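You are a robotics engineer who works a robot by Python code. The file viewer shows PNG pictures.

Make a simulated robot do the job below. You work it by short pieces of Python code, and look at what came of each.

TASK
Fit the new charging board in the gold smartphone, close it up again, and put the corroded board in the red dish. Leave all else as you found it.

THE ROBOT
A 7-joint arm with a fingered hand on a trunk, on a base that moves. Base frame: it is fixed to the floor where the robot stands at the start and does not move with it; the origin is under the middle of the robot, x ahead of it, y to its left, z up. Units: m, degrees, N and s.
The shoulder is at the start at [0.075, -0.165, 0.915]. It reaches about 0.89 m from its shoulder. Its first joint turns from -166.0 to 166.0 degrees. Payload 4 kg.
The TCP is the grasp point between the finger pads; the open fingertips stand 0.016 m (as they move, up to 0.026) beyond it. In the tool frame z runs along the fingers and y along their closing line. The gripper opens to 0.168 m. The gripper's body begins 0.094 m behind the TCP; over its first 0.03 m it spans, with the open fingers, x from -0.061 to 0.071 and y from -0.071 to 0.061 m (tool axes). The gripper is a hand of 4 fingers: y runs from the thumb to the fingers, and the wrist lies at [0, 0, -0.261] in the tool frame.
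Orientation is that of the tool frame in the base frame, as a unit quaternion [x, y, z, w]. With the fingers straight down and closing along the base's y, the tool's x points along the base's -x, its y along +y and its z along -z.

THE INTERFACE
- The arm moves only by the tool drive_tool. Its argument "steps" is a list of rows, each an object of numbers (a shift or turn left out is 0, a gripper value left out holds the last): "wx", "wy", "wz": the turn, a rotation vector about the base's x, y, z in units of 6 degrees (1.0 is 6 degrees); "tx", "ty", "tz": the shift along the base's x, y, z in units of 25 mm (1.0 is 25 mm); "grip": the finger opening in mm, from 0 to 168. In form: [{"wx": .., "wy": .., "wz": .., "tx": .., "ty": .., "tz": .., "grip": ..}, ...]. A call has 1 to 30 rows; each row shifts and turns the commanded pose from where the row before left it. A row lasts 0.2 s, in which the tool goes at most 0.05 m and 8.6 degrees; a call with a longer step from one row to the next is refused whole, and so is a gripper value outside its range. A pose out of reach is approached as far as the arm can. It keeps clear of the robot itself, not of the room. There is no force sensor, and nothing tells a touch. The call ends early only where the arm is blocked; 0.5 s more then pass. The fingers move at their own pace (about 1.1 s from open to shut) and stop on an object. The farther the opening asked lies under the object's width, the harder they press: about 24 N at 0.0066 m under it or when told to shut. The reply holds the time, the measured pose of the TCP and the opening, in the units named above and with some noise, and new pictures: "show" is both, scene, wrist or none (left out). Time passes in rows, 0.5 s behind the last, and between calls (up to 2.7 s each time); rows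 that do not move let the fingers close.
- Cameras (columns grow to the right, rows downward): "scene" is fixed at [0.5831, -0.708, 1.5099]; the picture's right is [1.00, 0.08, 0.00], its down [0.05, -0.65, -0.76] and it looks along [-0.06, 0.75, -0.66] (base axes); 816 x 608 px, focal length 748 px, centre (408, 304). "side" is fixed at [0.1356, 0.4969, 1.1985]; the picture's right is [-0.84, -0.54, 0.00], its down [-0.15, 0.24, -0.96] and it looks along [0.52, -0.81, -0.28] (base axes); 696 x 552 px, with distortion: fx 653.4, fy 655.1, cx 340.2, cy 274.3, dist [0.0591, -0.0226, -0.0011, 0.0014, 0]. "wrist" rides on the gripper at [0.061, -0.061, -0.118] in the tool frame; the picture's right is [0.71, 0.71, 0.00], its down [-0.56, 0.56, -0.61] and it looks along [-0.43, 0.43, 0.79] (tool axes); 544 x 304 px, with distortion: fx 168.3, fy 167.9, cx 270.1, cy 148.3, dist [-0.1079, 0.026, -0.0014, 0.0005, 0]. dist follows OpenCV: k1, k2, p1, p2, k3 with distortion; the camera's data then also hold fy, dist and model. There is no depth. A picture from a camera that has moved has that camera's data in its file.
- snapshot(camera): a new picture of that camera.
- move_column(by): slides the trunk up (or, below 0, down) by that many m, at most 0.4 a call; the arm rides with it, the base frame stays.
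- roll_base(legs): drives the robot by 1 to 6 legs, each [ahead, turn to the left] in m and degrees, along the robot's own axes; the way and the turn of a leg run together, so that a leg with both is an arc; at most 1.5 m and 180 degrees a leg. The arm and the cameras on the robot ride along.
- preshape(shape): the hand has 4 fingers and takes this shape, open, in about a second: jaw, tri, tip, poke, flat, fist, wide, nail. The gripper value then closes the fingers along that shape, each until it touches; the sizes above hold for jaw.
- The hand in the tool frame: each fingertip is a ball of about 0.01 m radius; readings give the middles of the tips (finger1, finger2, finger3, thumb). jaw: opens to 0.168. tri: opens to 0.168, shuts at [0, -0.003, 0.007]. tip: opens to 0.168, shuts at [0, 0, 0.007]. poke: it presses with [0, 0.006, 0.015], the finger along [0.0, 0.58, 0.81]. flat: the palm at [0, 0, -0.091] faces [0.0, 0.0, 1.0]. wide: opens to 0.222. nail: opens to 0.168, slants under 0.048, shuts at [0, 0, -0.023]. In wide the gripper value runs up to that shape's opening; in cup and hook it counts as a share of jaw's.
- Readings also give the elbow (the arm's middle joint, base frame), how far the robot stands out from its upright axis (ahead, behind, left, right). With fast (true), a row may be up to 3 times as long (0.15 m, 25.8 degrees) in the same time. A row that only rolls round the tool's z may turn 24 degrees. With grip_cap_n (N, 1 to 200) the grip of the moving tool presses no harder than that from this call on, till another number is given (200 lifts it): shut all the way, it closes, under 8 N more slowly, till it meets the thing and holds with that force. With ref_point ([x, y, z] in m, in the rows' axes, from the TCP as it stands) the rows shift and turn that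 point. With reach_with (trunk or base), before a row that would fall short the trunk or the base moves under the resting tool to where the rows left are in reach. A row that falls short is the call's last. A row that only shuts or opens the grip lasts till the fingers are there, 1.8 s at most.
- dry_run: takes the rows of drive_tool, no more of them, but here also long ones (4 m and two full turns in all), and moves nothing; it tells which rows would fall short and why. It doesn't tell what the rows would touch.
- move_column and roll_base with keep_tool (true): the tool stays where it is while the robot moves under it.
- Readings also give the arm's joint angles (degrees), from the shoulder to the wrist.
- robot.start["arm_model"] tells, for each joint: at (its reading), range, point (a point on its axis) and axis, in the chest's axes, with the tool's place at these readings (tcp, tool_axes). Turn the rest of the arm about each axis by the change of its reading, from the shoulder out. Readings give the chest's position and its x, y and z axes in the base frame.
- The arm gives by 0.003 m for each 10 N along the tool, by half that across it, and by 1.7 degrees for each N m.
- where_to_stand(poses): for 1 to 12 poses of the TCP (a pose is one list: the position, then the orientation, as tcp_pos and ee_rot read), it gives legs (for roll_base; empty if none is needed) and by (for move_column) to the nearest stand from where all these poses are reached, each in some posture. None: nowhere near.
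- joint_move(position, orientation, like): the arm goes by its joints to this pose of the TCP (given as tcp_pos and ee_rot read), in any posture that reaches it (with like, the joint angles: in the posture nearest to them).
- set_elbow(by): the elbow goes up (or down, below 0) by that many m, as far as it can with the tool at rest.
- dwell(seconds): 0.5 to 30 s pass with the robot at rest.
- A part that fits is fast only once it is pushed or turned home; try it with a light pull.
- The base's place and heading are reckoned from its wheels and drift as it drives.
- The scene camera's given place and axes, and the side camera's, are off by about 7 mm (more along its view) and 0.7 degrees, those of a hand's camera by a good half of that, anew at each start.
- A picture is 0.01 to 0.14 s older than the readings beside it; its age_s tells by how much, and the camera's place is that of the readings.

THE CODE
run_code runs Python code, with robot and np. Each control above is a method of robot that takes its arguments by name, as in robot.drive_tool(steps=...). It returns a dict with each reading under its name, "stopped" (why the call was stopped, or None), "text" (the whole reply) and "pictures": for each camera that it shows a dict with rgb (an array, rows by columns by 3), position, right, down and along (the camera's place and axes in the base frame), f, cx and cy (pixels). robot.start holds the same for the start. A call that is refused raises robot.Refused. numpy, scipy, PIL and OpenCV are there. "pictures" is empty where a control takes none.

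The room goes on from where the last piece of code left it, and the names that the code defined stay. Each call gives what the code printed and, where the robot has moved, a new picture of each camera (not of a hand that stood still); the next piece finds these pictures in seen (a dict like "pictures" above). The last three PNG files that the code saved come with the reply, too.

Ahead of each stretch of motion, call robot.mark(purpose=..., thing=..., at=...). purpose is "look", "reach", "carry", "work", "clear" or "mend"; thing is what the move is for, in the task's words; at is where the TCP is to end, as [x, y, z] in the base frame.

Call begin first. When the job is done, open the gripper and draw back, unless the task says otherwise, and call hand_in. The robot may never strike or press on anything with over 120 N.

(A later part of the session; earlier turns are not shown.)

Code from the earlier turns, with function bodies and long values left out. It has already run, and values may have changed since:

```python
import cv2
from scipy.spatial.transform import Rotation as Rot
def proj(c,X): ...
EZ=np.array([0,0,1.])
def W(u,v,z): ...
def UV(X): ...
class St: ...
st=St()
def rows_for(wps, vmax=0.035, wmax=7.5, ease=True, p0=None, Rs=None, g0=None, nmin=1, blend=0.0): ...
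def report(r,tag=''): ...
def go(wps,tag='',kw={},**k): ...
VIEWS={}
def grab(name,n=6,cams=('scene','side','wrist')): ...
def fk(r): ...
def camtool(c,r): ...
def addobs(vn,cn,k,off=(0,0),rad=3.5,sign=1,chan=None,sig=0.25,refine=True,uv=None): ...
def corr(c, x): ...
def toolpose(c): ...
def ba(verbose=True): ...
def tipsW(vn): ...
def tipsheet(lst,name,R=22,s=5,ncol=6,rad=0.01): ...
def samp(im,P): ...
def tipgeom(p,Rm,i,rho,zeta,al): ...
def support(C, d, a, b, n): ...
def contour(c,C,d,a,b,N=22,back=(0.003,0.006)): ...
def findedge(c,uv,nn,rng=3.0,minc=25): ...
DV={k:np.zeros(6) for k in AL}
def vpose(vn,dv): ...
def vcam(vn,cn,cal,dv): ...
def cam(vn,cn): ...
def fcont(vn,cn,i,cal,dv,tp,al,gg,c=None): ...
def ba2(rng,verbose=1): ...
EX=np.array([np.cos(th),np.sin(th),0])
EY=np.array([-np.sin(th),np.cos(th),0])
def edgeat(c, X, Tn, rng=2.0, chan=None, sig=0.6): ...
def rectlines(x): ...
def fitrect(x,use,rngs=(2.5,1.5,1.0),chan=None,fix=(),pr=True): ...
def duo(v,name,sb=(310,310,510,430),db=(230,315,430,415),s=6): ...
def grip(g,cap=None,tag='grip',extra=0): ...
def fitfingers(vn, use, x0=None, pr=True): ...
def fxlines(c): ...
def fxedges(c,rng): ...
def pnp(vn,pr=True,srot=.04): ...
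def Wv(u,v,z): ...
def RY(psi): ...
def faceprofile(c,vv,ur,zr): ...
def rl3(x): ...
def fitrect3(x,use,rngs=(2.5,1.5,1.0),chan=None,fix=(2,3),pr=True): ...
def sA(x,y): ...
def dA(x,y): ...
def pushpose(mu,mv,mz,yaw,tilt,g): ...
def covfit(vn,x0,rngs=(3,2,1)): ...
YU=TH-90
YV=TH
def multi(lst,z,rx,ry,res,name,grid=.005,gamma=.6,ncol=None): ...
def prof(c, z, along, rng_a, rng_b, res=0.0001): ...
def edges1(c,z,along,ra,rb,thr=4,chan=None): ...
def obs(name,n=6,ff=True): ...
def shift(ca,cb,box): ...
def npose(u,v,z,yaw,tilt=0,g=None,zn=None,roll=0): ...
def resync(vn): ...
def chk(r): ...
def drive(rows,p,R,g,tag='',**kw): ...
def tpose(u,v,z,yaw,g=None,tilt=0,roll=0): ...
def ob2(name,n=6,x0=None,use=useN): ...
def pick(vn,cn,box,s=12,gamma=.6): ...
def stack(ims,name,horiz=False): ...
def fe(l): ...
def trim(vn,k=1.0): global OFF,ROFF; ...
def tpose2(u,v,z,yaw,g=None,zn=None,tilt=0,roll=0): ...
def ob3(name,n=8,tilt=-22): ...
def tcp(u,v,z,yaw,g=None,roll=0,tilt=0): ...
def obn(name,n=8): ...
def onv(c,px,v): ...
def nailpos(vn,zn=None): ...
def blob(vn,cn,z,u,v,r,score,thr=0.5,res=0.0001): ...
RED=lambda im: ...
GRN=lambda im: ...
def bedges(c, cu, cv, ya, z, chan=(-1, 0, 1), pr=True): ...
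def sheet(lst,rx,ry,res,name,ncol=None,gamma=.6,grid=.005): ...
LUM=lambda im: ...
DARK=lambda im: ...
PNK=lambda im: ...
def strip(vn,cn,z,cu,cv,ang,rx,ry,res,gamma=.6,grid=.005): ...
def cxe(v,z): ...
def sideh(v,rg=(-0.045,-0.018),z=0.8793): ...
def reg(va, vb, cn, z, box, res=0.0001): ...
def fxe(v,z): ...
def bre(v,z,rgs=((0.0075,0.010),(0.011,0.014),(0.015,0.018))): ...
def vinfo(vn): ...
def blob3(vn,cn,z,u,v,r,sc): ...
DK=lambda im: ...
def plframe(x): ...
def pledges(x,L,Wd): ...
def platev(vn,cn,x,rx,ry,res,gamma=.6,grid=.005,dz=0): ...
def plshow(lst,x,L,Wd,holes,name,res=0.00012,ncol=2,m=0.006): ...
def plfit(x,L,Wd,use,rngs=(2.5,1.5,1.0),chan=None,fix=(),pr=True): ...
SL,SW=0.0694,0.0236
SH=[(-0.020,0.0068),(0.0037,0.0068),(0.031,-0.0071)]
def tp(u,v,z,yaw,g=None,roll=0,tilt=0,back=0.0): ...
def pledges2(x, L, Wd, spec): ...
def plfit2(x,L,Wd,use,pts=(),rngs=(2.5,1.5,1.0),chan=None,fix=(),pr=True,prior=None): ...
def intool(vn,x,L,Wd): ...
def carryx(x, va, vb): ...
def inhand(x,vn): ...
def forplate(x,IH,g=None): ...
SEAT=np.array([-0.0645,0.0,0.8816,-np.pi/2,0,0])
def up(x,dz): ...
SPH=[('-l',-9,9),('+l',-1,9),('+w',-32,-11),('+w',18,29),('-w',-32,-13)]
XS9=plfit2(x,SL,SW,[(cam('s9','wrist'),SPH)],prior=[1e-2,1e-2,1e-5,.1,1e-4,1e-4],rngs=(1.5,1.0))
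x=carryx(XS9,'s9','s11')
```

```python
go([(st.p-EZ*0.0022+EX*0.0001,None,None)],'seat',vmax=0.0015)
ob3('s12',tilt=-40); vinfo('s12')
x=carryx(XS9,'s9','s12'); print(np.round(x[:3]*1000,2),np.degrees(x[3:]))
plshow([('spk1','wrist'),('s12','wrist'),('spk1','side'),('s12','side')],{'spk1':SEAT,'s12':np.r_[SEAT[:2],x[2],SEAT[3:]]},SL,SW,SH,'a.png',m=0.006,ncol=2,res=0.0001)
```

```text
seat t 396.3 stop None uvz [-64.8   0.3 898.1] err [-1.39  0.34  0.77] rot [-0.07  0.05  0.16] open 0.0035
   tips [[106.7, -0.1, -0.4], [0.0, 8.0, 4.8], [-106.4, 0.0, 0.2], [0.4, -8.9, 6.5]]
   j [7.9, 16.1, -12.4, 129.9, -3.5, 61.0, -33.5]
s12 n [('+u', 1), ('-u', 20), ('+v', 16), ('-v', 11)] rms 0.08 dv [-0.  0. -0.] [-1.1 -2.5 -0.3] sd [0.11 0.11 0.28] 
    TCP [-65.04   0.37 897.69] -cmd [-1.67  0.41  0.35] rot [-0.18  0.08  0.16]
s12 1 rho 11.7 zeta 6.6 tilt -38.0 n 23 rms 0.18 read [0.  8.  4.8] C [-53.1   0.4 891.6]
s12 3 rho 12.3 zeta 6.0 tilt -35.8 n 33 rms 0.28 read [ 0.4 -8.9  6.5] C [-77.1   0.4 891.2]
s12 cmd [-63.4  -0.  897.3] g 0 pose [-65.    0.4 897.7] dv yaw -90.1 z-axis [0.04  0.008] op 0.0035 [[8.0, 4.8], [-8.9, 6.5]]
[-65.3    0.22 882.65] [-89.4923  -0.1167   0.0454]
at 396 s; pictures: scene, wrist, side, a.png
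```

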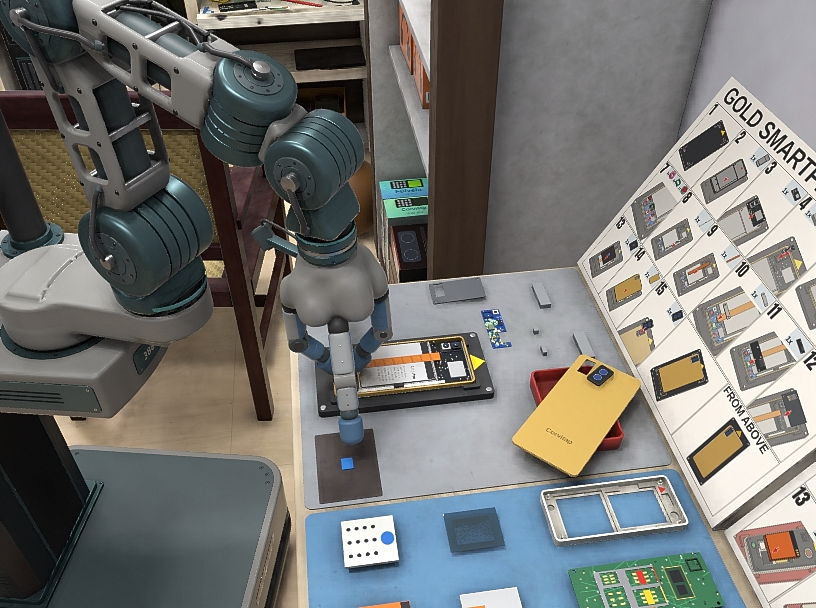

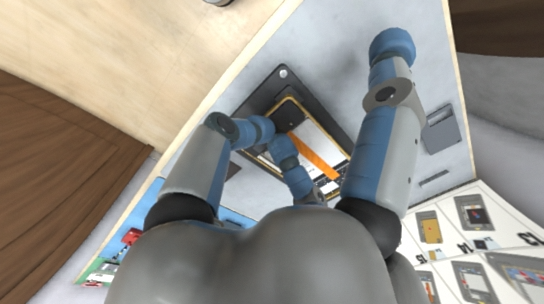

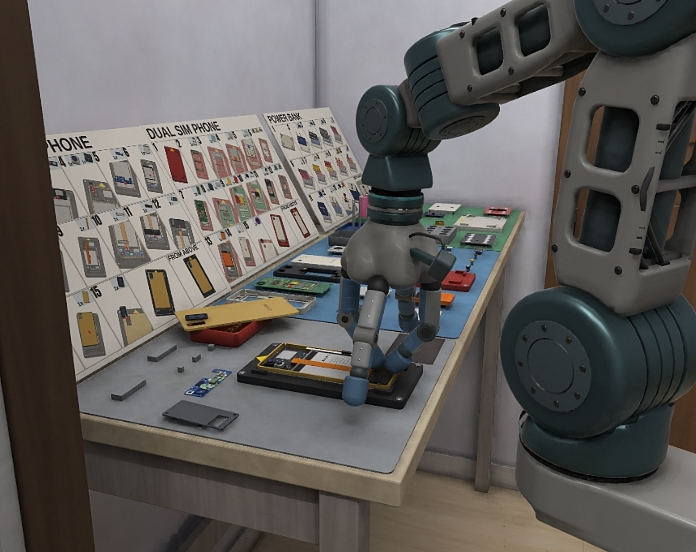

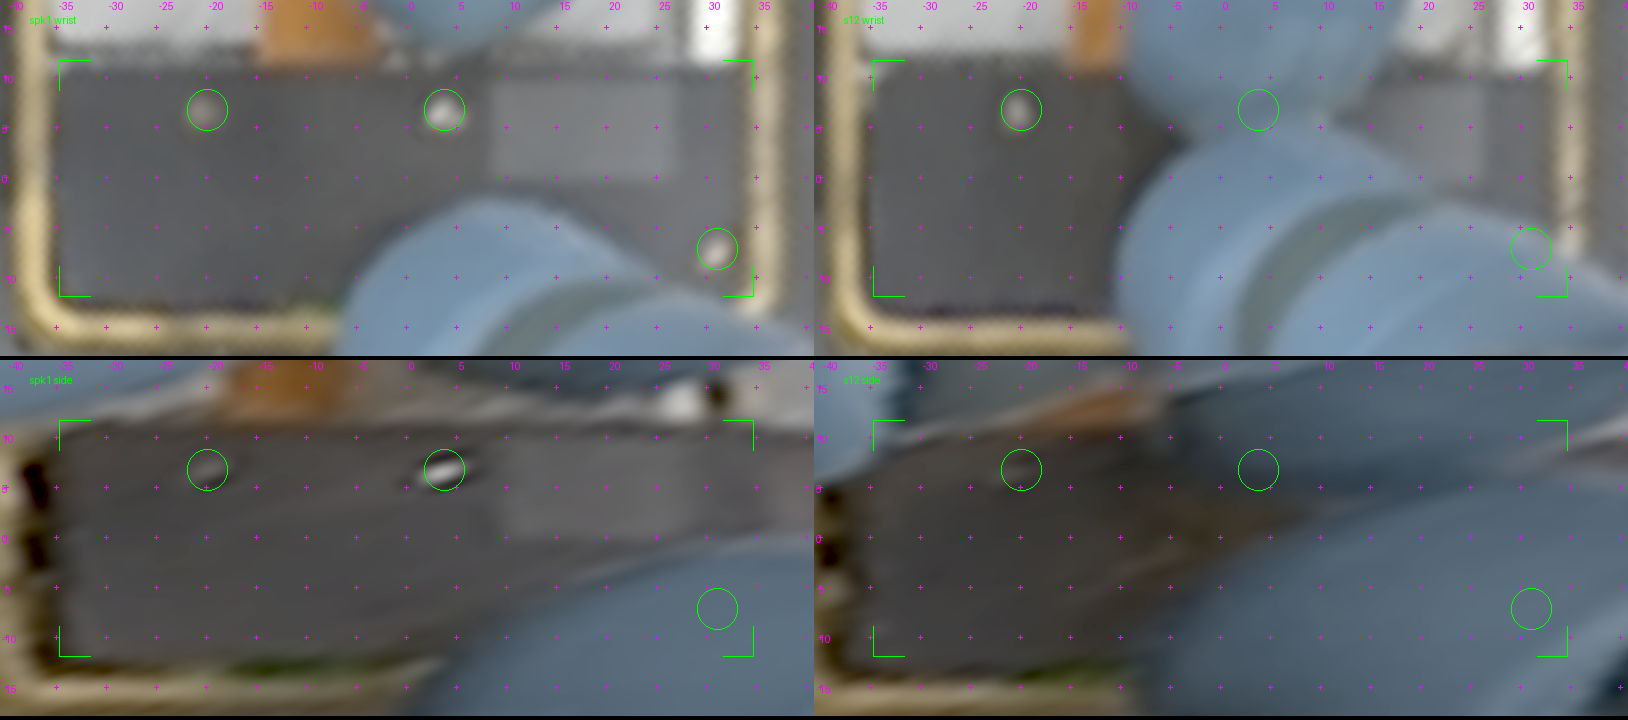

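```python
p=st.p+EZ*0.0006-EX*0.0004
rows=[dict(tz=0.0006/0.025,tx=float(-EX[0]*0.0004/0.025),ty=float(-EX[1]*0.0004/0.025)),dict(grip=7.0,tx=0.0),dict(grip=12.0,tx=0.0),dict(tx=0.0)]
drive(rows,p,st.R,12,'open')
ob3('s13',tilt=-40); vinfo('s13')
plshow([('spk1','wrist'),('s13','wrist'),('spk1','side'),('s13','side')],SEAT,SL,SW,SH,'a.png',m=0.006,ncol=2,res=0.0001)
```

```text
open t 397.8 stop None uvz [-63.2   0.8 898.6] err [0.55 0.82 0.67] rot [-0.23  0.03  0.16] open 0.0118
   tips [[123.7, 0.3, -12.5], [-0.4, 16.0, 6.8], [-124.3, -0.2, -12.8], [0.0, -16.4, 6.4]]
   j [7.8, 16.1, -12.4, 129.7, -3.5, 61.0, -33.4]
s13 n [('+u', 1), ('-u', 19), ('+v', 19), ('-v', 15)] rms 0.11 dv [-0.    0.    0.01] [-1.2 -0.8 -0.5] sd [0.11 0.11 0.25] 
    TCP [-64.03   0.42 898.25] -cmd [-0.26  0.46  0.32] rot [-0.3  -0.01  0.06]
s13 1 rho 19.5 zeta 8.1 tilt -34.8 n 31 rms 0.21 read [-0.4 16.   6.8] C [-44.2   0.4 891. ]
s13 3 rho 18.5 zeta 7.6 tilt -33.2 n 39 rms 0.22 read [  0.  -16.4   6.4] C [-82.2   0.5 889.9]
s13 cmd [-63.8  -0.  897.9] g 12 pose [-64.    0.4 898.3] dv yaw -90.2 z-axis [0.041 0.005] op 0.0118 [[16.0, 6.8], [-16.4, 6.4]]
at 398 s; pictures: scene, wrist, side, a.png
```

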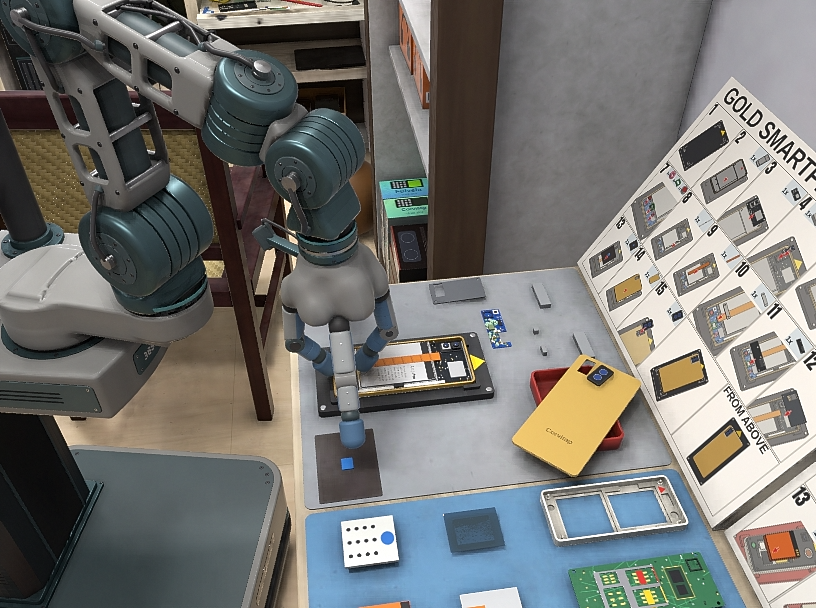

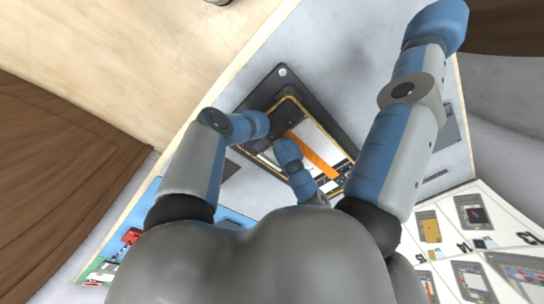

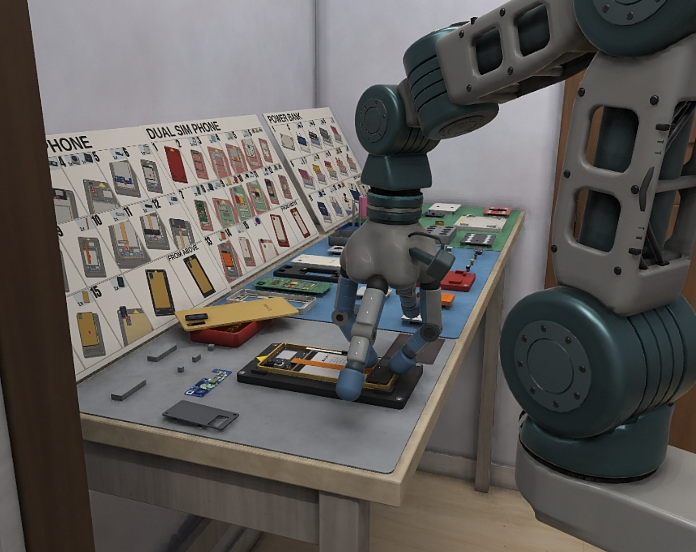

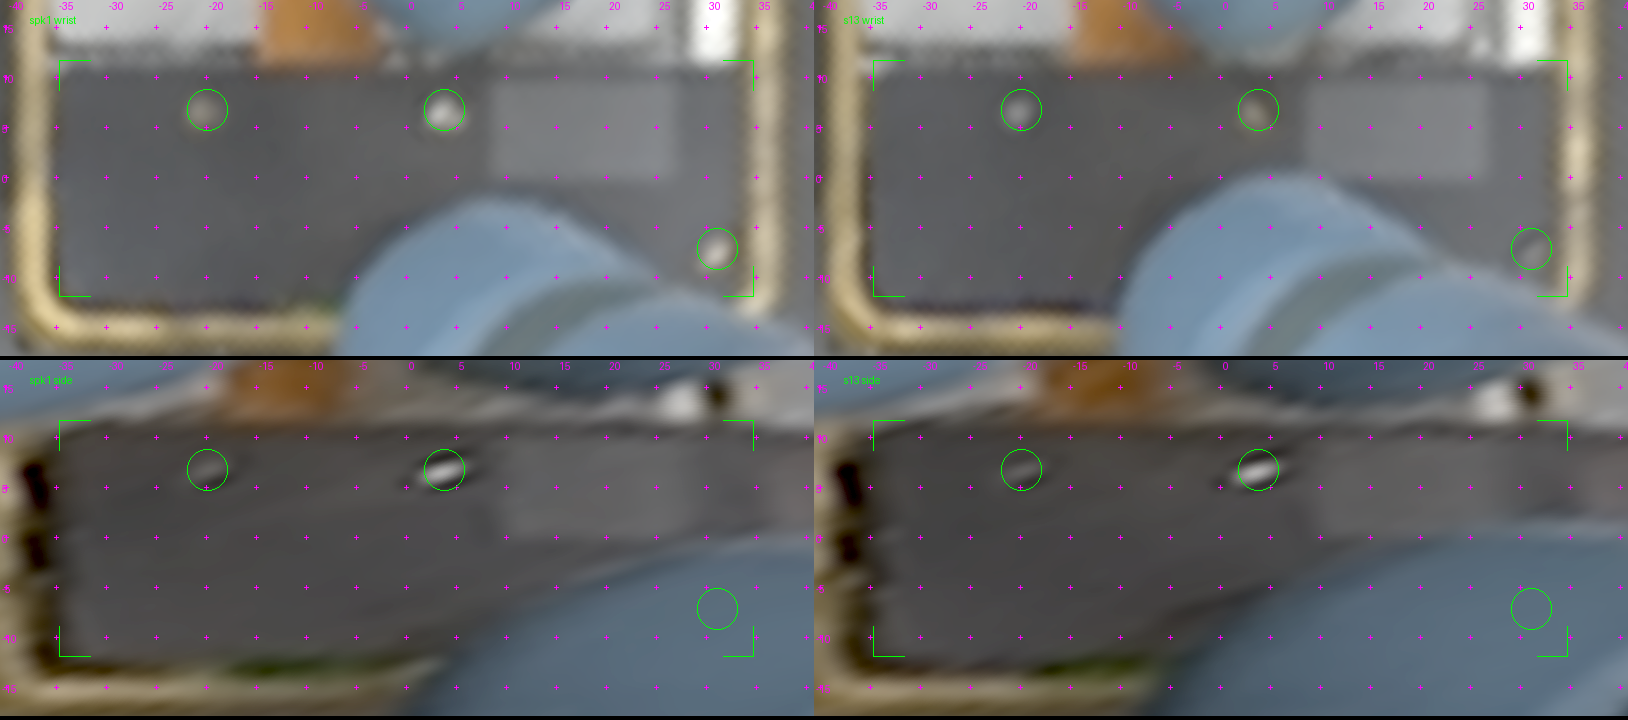

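```python
PP=(-0.0605,-0.003)
robot.mark(purpose='work',thing='loudspeaker plate',at=[float(a) for a in W(*PP,0.8996)])
go([tcp(-0.0642,0.0,0.9035,YU,12,roll=0)],'up',vmax=0.006)
p,R,_=tcp(*PP,0.9035,YU)
rows=rows_for([(p,R,0)],vmax=0.004,nmin=3)[0]
drive(rows+[dict(tx=0.0)],p,R,0,'close',grip_cap_n=2)
go([tcp(*PP,0.8915,YU)],'press',vmax=0.003)
ob3('s14',tilt=-40); vinfo('s14')
plshow([('spk1','wrist'),('s14','wrist'),('spk1','side'),('s14','side')],SEAT,SL,SW,SH,'a.png',m=0.006,ncol=2,res=0.0001)
sheet([('s9','scene',0.866),('s9','side',0.866),('b0','wrist',0.866),('top6','wrist',0.866)],(0.045,0.14),(0.11,0.17),0.00013,'b.png',ncol=2)
```

```text
up t 398.9 stop None uvz [-65.3  -0.5 904.9] err [-1.35 -0.59 -0.4 ] rot [-0.28 -0.06  0.16] open 0.0119
   tips [[123.7, 0.3, -12.5], [-0.4, 16.0, 6.8], [-124.3, -0.2, -12.8], [0.0, -16.4, 6.4]]
   j [7.1, 14.8, -11.3, 127.4, -0.3, 63.9, -34.7]
close t 400.9 stop None uvz [-59.9  -3.8 903.8] err [ 0.36 -0.87 -1.5 ] rot [-0.28 -0.06  0.07] open 0.0
   tips [[117.1, 0.4, -6.0], [-0.1, 9.0, 7.2], [-117.8, 0.3, -7.4], [0.1, -7.1, 6.9]]
   j [7.2, 14.7, -10.4, 126.5, -0.3, 63.8, -34.7]
press t 402.4 stop None uvz [-61.9  -1.9 899.6] err [-1.57  1.01  6.3 ] rot [-0.3  0.1 -0. ] open 0.0
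   tips [[115.3, -0.3, -6.6], [-0.1, 9.0, 7.2], [-118.3, 0.4, -7.6], [0.2, -6.0, 5.7]]
   j [7.2, 14.6, -9.7, 127.1, 0.0, 62.6, -34.7]
s14 n [('+u', 1), ('-u', 23), ('+v', 17), ('-v', 13)] rms 0.18 dv [-0.    0.    0.01] [ 0.2 -1.7  0. ] sd [0.1  0.11 0.28] 
    TCP [-62.18  -2.73 898.89] -cmd [-1.88  0.17  5.59] rot [-0.15  0.1  -0.04]
s14 1 rho 12.2 zeta 8.0 tilt -37.0 n 22 rms 0.13 read [-0.1  9.   7.2] C [-49.9  -2.7 890.9]
s14 3 rho 10.7 zeta 5.3 tilt -33.7 n 32 rms 0.33 read [ 0.2 -6.   5.7] C [-72.9  -2.7 893.6]
s14 cmd [-60.3  -2.9 893.3] g 0 pose [-62.2  -2.7 898.9] dv yaw -89.9 z-axis [0.001 0.003] op 0.0 [[9.0, 7.2], [-6.0, 5.7]]
at 402 s; pictures: scene, wrist, side, a.png, b.png
```

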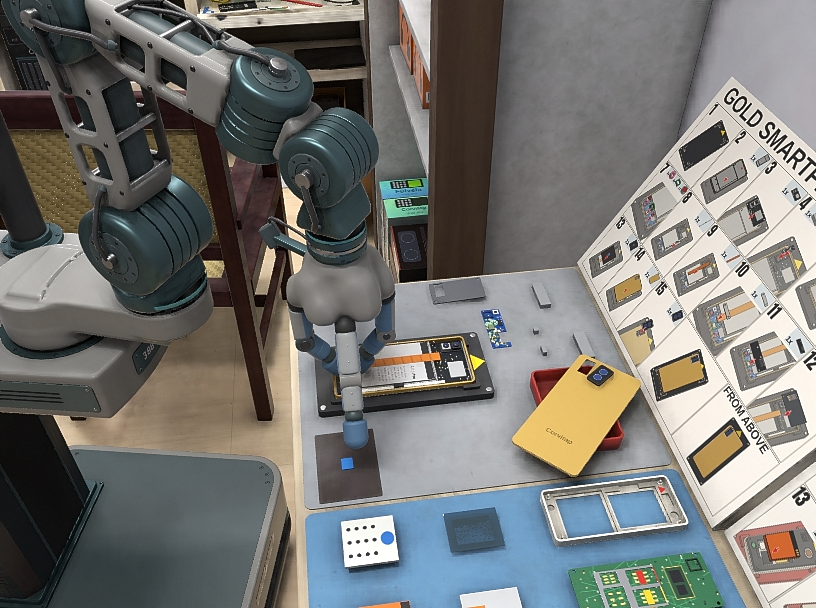

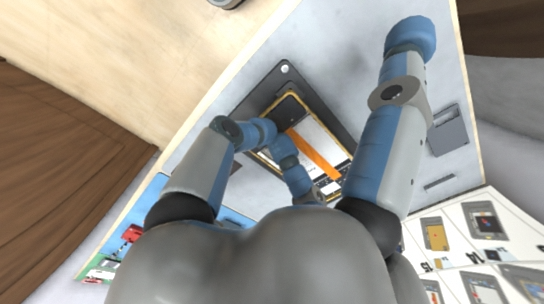

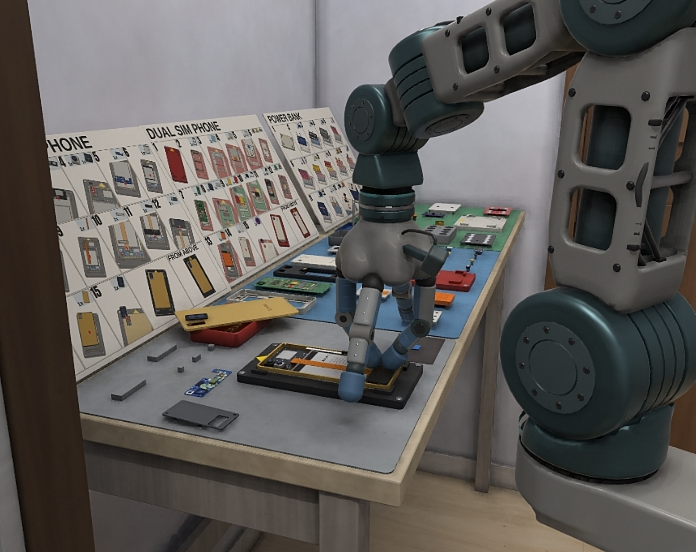

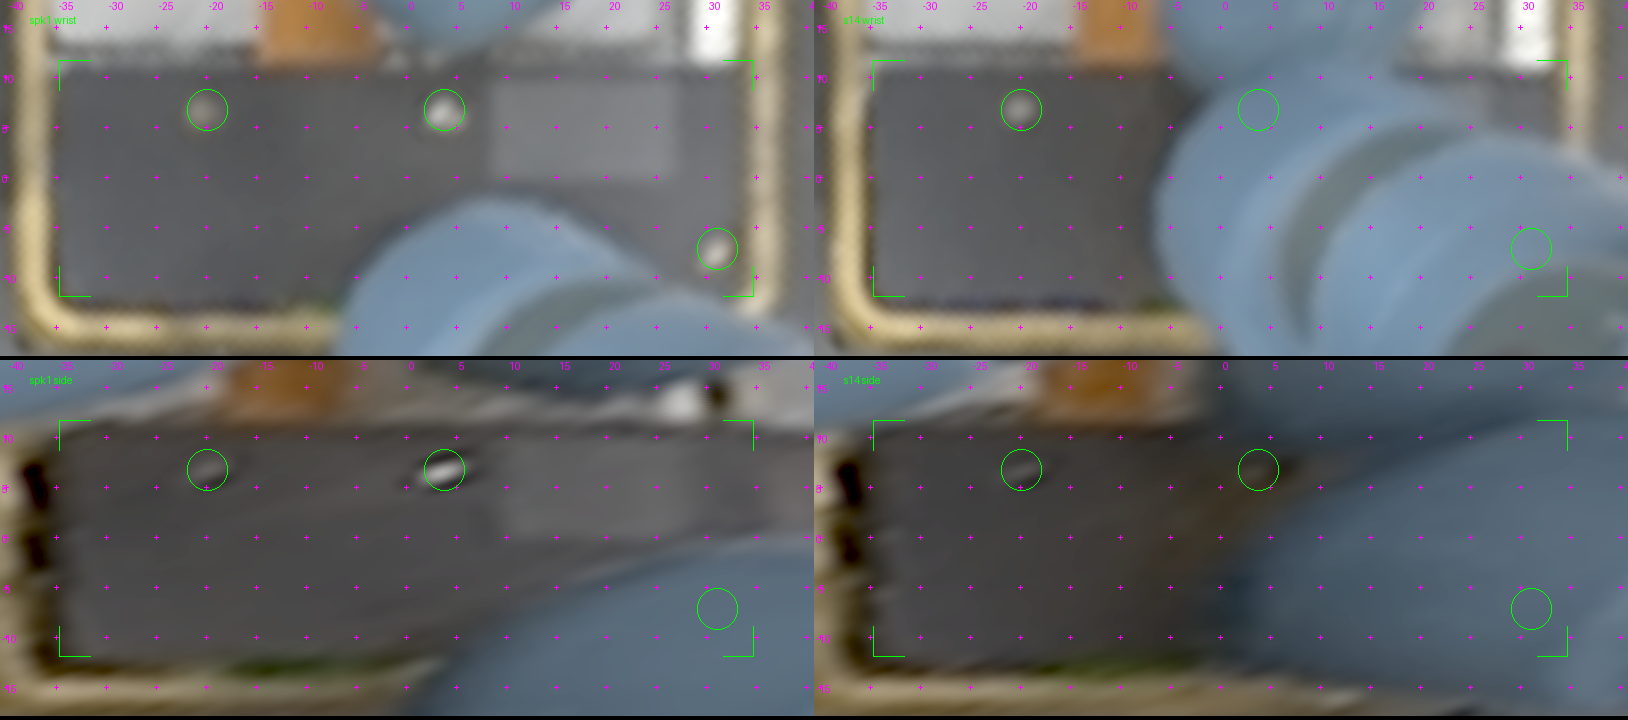

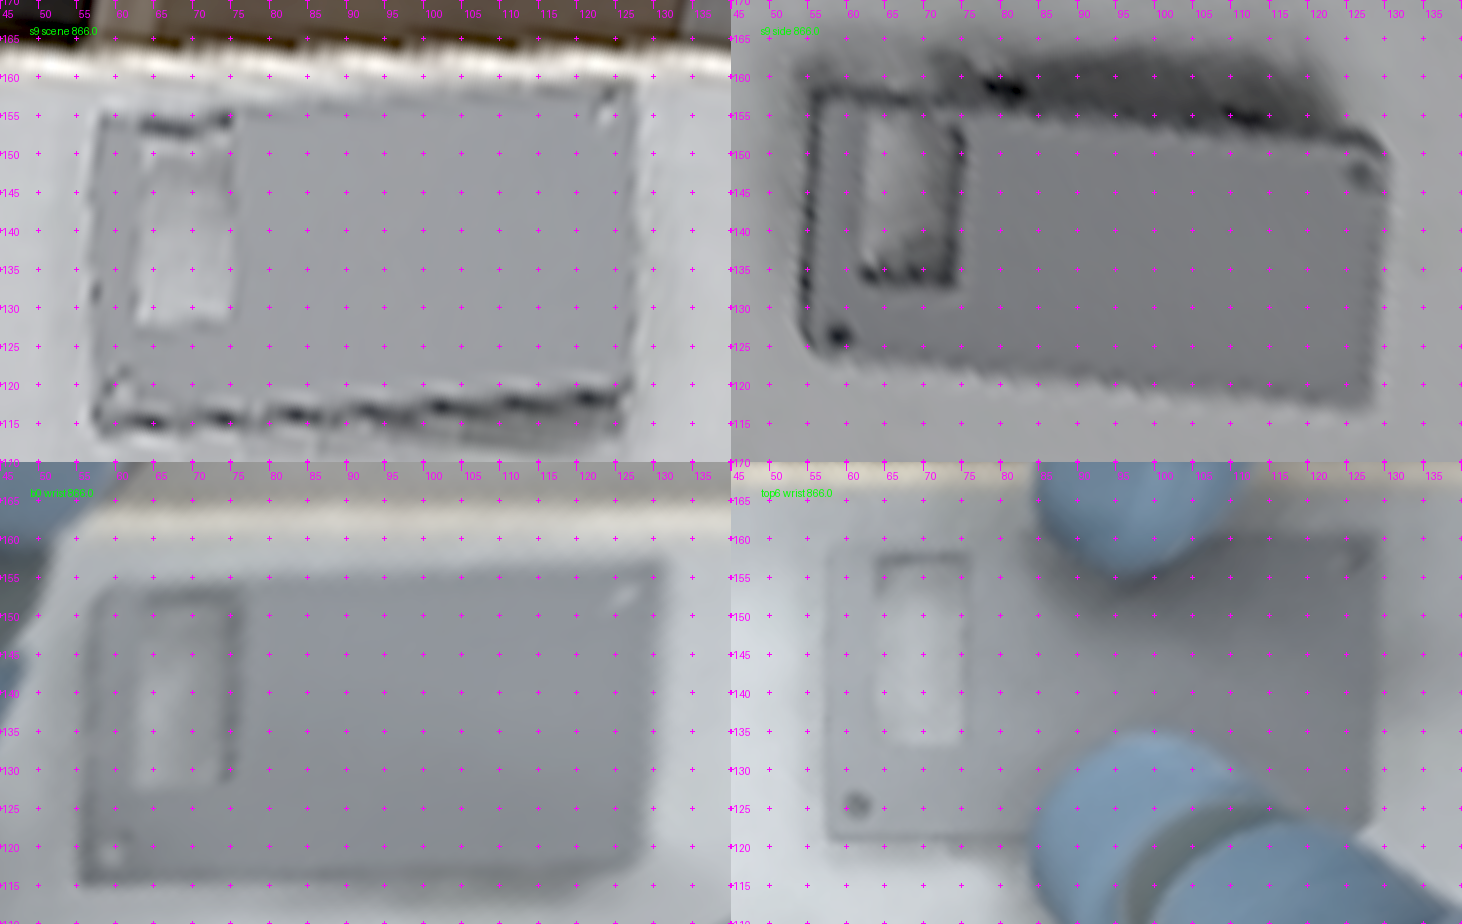

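```python
TL,TW=0.0696,0.0373; THo=[(0.0304,0.01515),(-0.0315,-0.01465)]
TA=[('+l',-15,15),('-l',-15,15),('+w',-30,30),('-w',-30,30)]
XT=plfit2([0.0925,0.137,0.866,0,0.05,0.03],TL,TW,[(cam('s9','scene'),TA),(cam('s9','side'),[TA[0],TA[1],('+w',-32,-22),TA[3]]),(cam('b0','wrist'),TA[:3]+[('-w',-30,-10)])],rngs=(4,2.5,1.5,1))
plshow([('s9','scene'),('s9','side'),('b0','wrist'),('s14','wrist')],XT,TL,TW,THo,'a.png',m=0.008,ncol=2)
Ls=pledges(XT,TL,TW); print({k:np.round(UV(v[0][12])*1000,1).tolist() for k,v in Ls.items()})
C,e1,e2,n=plframe(XT)
for a in (-1,1):
    for b in (-1,1): print(a,b,np.round(UV(C+e1*a*TL/2+e2*b*TW/2)*1000,1))
ims=[]
for vn in ['top4','top5','top6','s9']:
    c=cam(vn,'side'); ctr=proj(c,W(0.092,0.138,0.870)[None])[0].astype(int)
    im=VIEWS[vn]['side']['f32'][ctr[1]-28:ctr[1]+28,ctr[0]-50:ctr[0]+50]
    ims.append(cv2.resize((255*(im/255.)**.6).astype(np.uint8),None,fx=7,fy=7,interpolation=cv2.INTER_CUBIC))
stack([np.hstack(ims[:2]),np.hstack(ims[2:])],'b.png')
```

```text
+l 0.23/0.26 -l -0.02/0.22 +w -0.56/0.40 -w -0.17/0.44 | +l -0.24/0.08 -l -0.48/0.49 +w -0.18/0.19 -w 0.01/0.21 | +l 0.25/0.09 -l 0.13/0.14 +w 0.20/0.32 -w 0.66/0.22 | 
 c [ 91.9  136.48 866.09] ypr [1.1  4.7  4.49]
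{'+l': [126.6, 137.1, 868.9], '-l': [57.2, 135.8, 863.2], '+w': [91.4, 155.1, 867.5], '-w': [92.4, 117.9, 864.6]}
-1 -1 [ 57.7 117.2 861.8]
-1 1 [ 56.8 154.4 864.7]
1 -1 [127.1 118.6 867.5]
1 1 [126.1 155.7 870.4]
at 402 s; pictures: a.png, b.png
```

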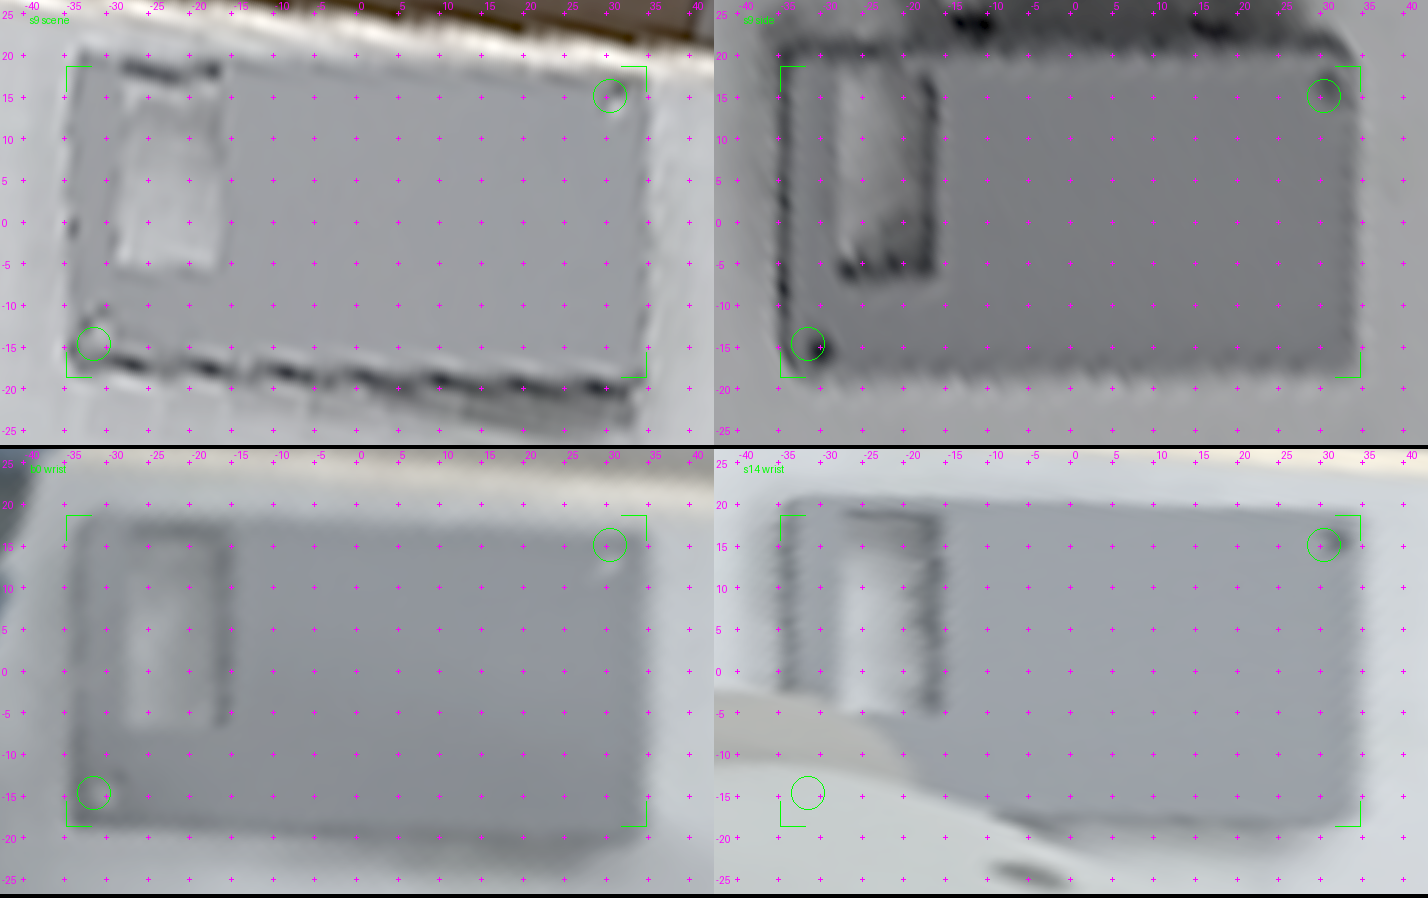

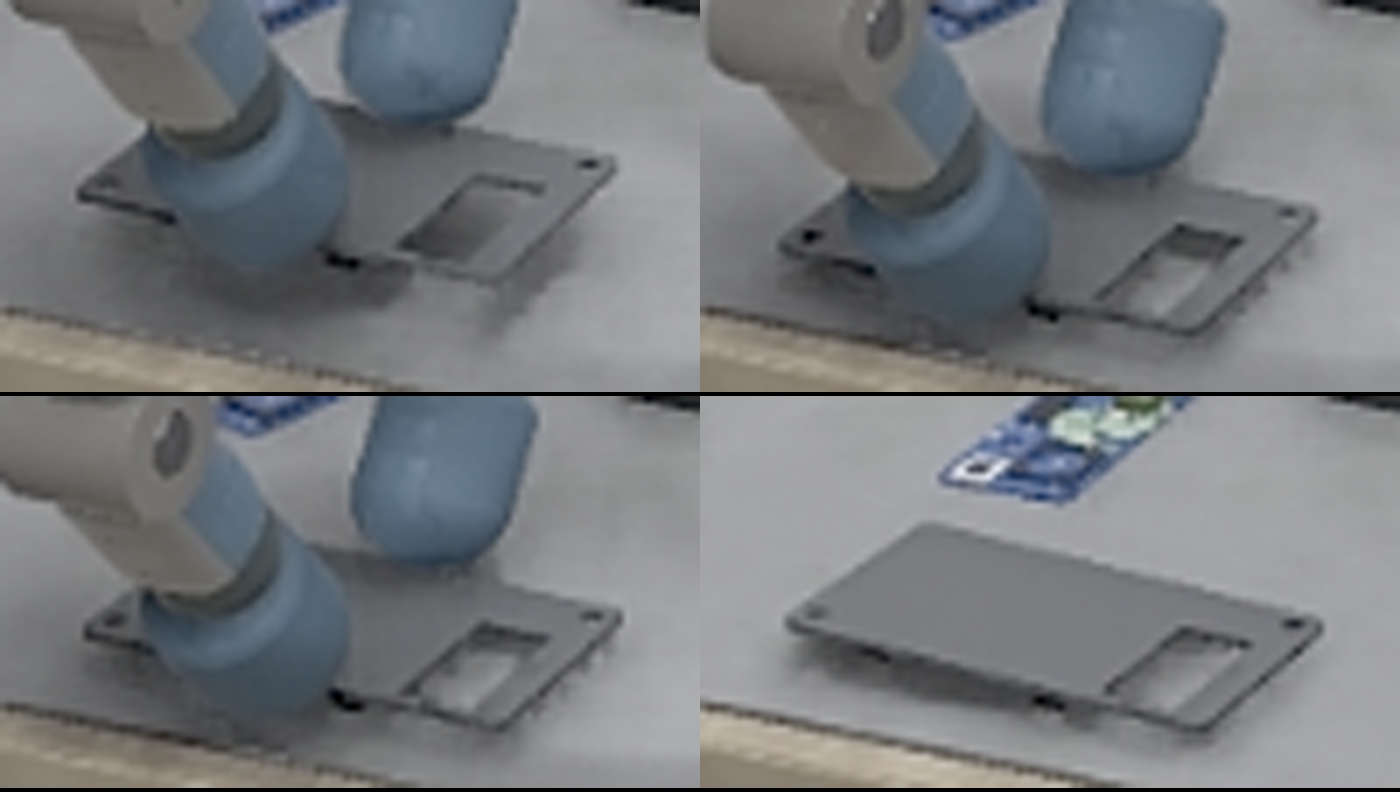

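```python
OFF=EX*0.0001+EY*-0.0003+EZ*0.0012; ROFF=Rot.from_rotvec(np.radians([-0.05,0.25,0.1]))
TG=(0.092,0.138,0.8646)
tgt=tp(*TG,YV,24,roll=-3.5,tilt=-4)
robot.mark(purpose='reach',thing='top plate',at=[float(a) for a in tgt[0]])
wps=[tcp(-0.061,-0.002,0.908,YU,0),tcp(-0.040,0.022,0.918,YU+14,10),tcp(0.072,0.122,0.910,YV-10,24,roll=-3,tilt=-3.5),tp(*TG,YV,24,roll=-3.5,tilt=-4,back=0.0075)]
rows=rows_for(wps,vmax=0.028)[0]; print(len(rows)); print(robot.dry_run(steps=rows)['text'][:300])
go(wps,'totop',kw=dict(grip_cap_n=4),vmax=0.028)
ob3('t0',tilt=-35); vinfo('t0')
plshow([('t0','scene'),('t0','side'),('t0','wrist')],XT,TL,TW,THo,'a.png',m=0.008,ncol=2)
sheet([('park1','scene',0.8816),('t0','scene',0.8816),('spk0','side',0.8816),('park1','side',0.8816),('t0','side',0.8816)],(-0.085,-0.04),(-0.042,0.042),0.00015,'b.png')
```

```text
15
every row is in reach
fingertips at the last pose, as now bent (base frame): [[0.472, 0.025, 0.888], [0.582, 0.061, 0.884], [0.699, 0.077, 0.907], [0.585, 0.046, 0.884]]
totop t 405.7 stop None uvz [ 90.1 136.2 891.3] err [-0.22  0.1   0.11] rot [-0.21 -0.25  0.1 ] open 0.0225
   tips [[123.9, 0.2, -11.7], [0.1, 20.6, 6.9], [-123.7, 0.4, -12.0], [-0.1, -20.5, 7.1]]
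   j [1.9, -6.7, 8.6, 108.4, -7.5, 59.3, -91.7]
t0 n [('+u', 14)] rms 0.1 dv [-0. -0.  0.] [0.1 0.  0.1] sd [0.45 0.79 0.69] 
    TCP [ 88.89 138.24 891.4 ] -cmd [-1.43  2.09  0.21] rot [-0.16 -0.29 -0.02]
t0 1 rho 24.3 zeta 9.0 tilt -34.4 n 37 rms 0.44 read [ 0.1 20.6  6.9] C [ 89.4 163.1 883.8]
t0 3 rho 24.7 zeta 7.0 tilt -38.9 n 32 rms 0.36 read [ -0.1 -20.5   7.1] C [ 89.5 114.  883.1]
t0 cmd [ 90.3 136.1 891.2] g 24 pose [ 88.9 138.2 891.4] dv yaw 0.3 z-axis [0.069 0.057] op 0.0225 [[20.6, 6.9], [-20.5, 7.1]]
at 406 s; pictures: scene, wrist, side, a.png, b.png
```

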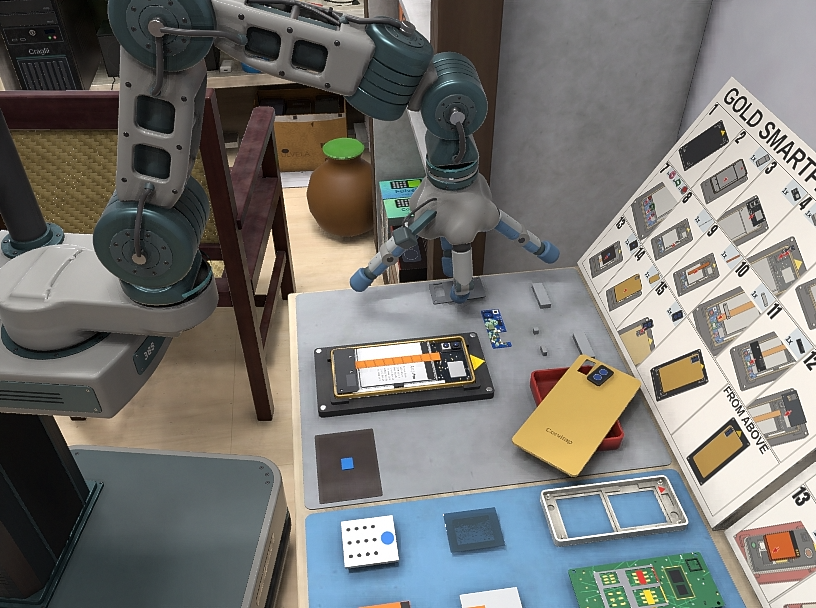

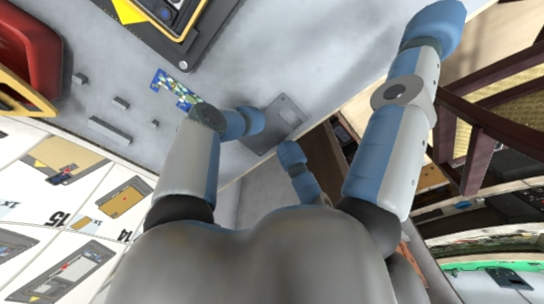

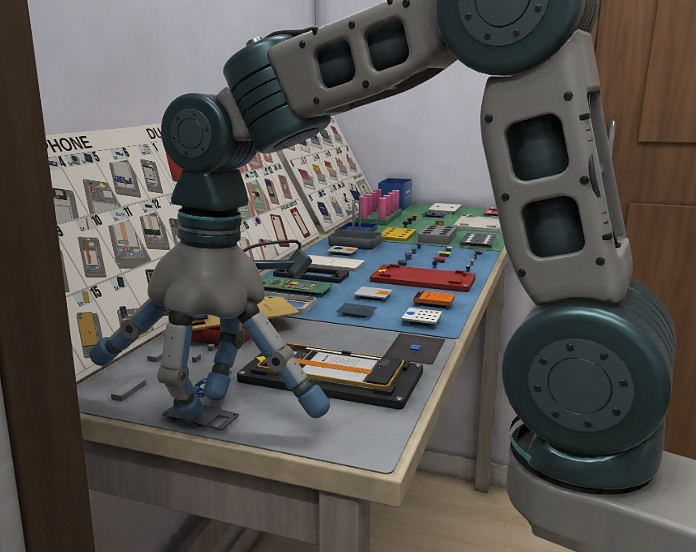

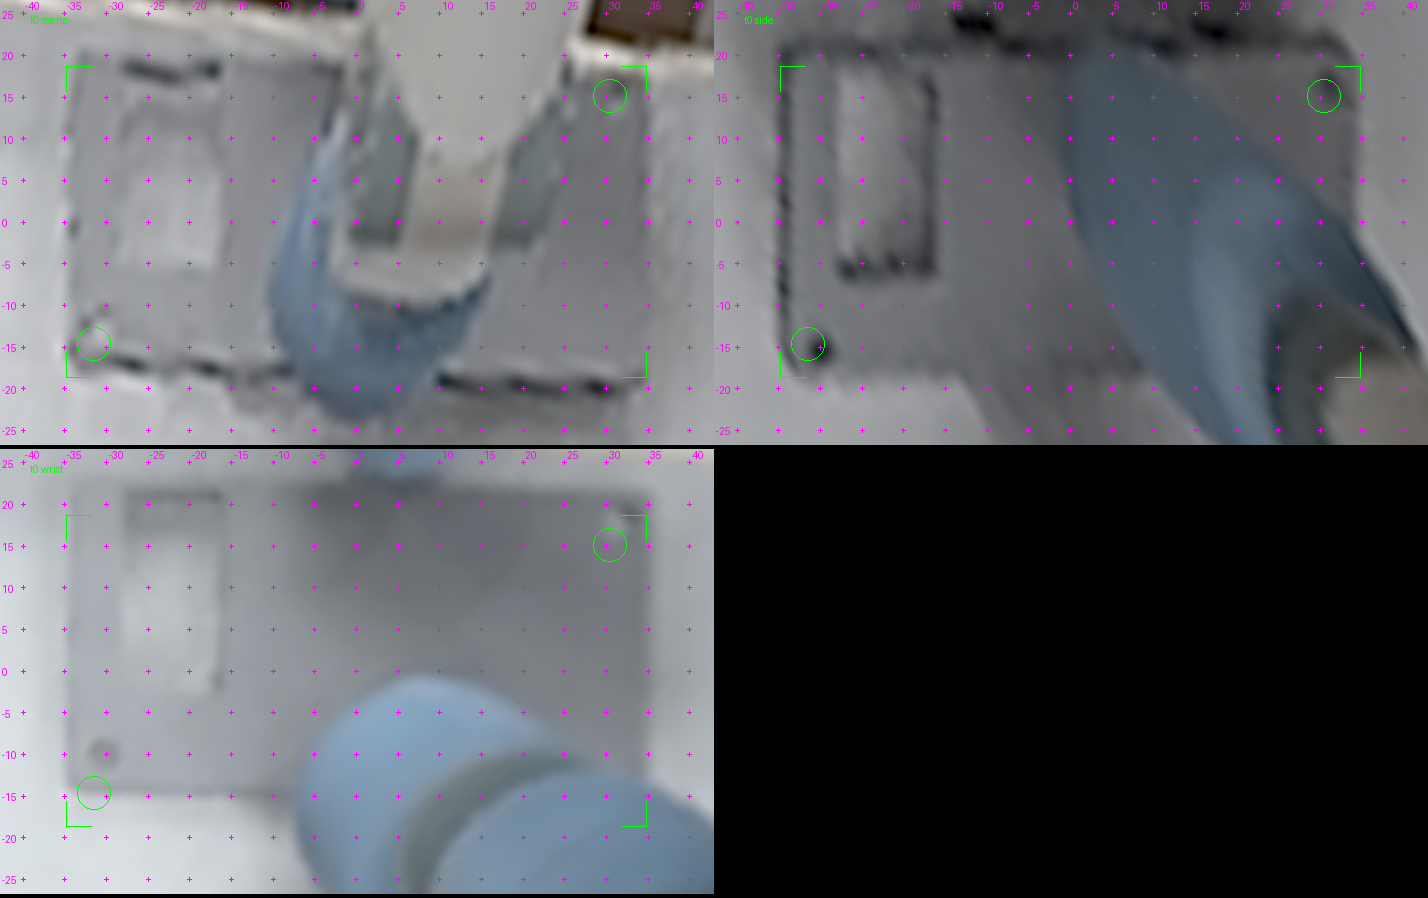

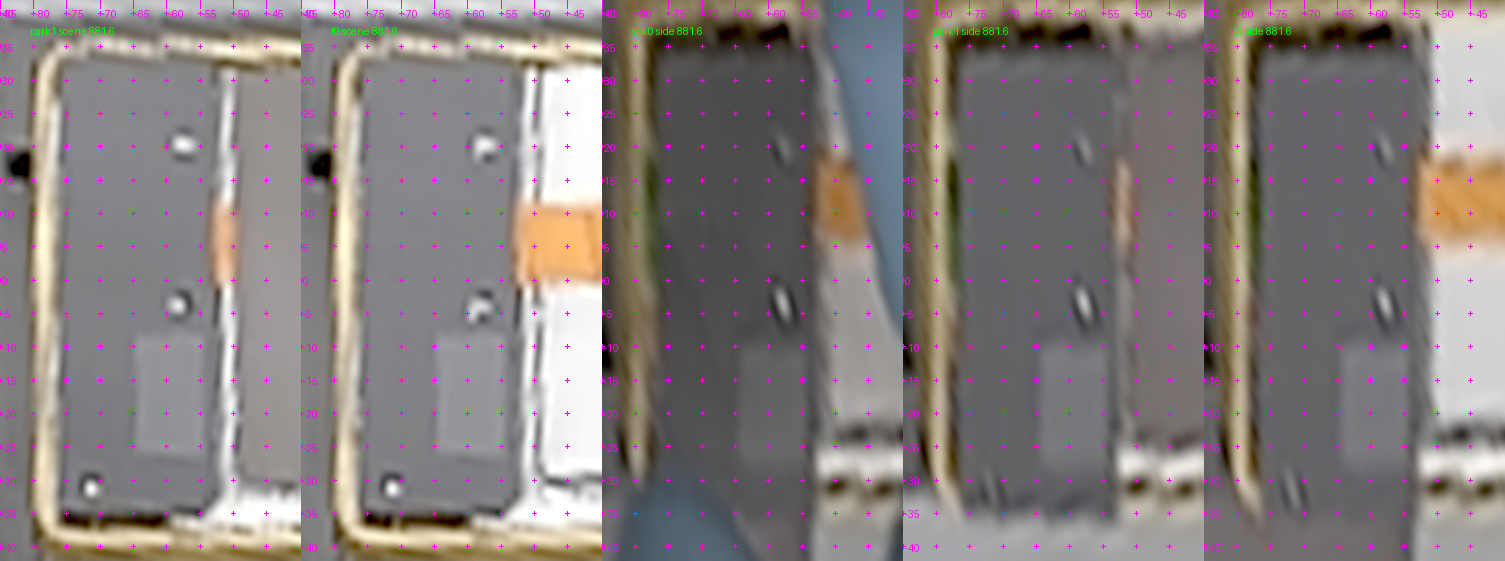

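```python
def setpose(vn,uvz):
    p,Rm=toolpose(VIEWS[vn]['wrist']); d=DV.get(vn,np.zeros(6)).copy(); d[3:]=W(*uvz)-p; DV[vn]=d
setpose('t0',(0.0899,0.1365,0.8913))
x=XT.copy(); x[1]+=0.002; x[3]=0
TPW=[('-l',-16,16),('+l',-10,16),('+w',-32,-6),('+w',13,32),('-w',-32,-12)]
XT0=plfit2(x,TL,TW,[(cam('t0','wrist'),TPW)],rngs=(3,2,1.2),prior=[5e-3,5e-3,1e-3,.1,.02,.03]); intool('t0',XT0,TL,TW)
XT0b=plfit2(XT0,TL,TW,[(cam('t0','wrist'),TPW),(cam('s9','scene'),TA),(cam('s9','side'),[TA[0],TA[3]])],rngs=(2,1.2)); intool('t0',XT0b,TL,TW)
plshow([('s9','scene'),('s9','side'),('t0','wrist')],XT0b,TL,TW,THo,'a.png',m=0.008,ncol=2)
C,e1,e2,n=plframe(XT0b)
for a in (-1,1):
    for b in (-1,1): print(a,b,np.round(UV(C+e1*a*TL/2+e2*b*TW/2)*1000,1))
```

```text
-l -0.06/0.10 +l -0.03/0.14 +w -0.38/0.55 +w -0.02/0.14 -w 0.07/0.20 | 
 c [ 92.59 137.81 866.99] ypr [0.29 4.94 5.54]
{'+l': [-35.79, 0.06, 23.91], '-l': [33.8, -0.24, 25.04], '+w': [-0.9, 18.54, 23.74], '-w': [-1.09, -18.73, 25.21]}
-l 0.24/0.23 +l 0.20/0.45 +w 0.42/0.46 +w 0.09/0.07 -w -0.11/0.11 | +l -0.06/0.36 -l -0.31/0.32 +w -0.70/0.42 -w 0.12/0.50 | +l -1.04/0.40 -w 0.05/0.28 | 
 c [ 91.81 137.1  868.24] ypr [-0.14  3.05  9.49]
{'+l': [-35.09, -0.9, 23.7], '-l': [34.5, -0.56, 22.58], '+w': [-0.42, 17.81, 21.13], '-w': [-0.18, -19.27, 25.15]}
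-1 -1 [ 57.2 118.8 863.3]
-1 1 [ 56.9 155.6 869.5]
1 -1 [126.7 118.6 867. ]
1 1 [126.4 155.4 873.2]
at 406 s; pictures: a.png
```

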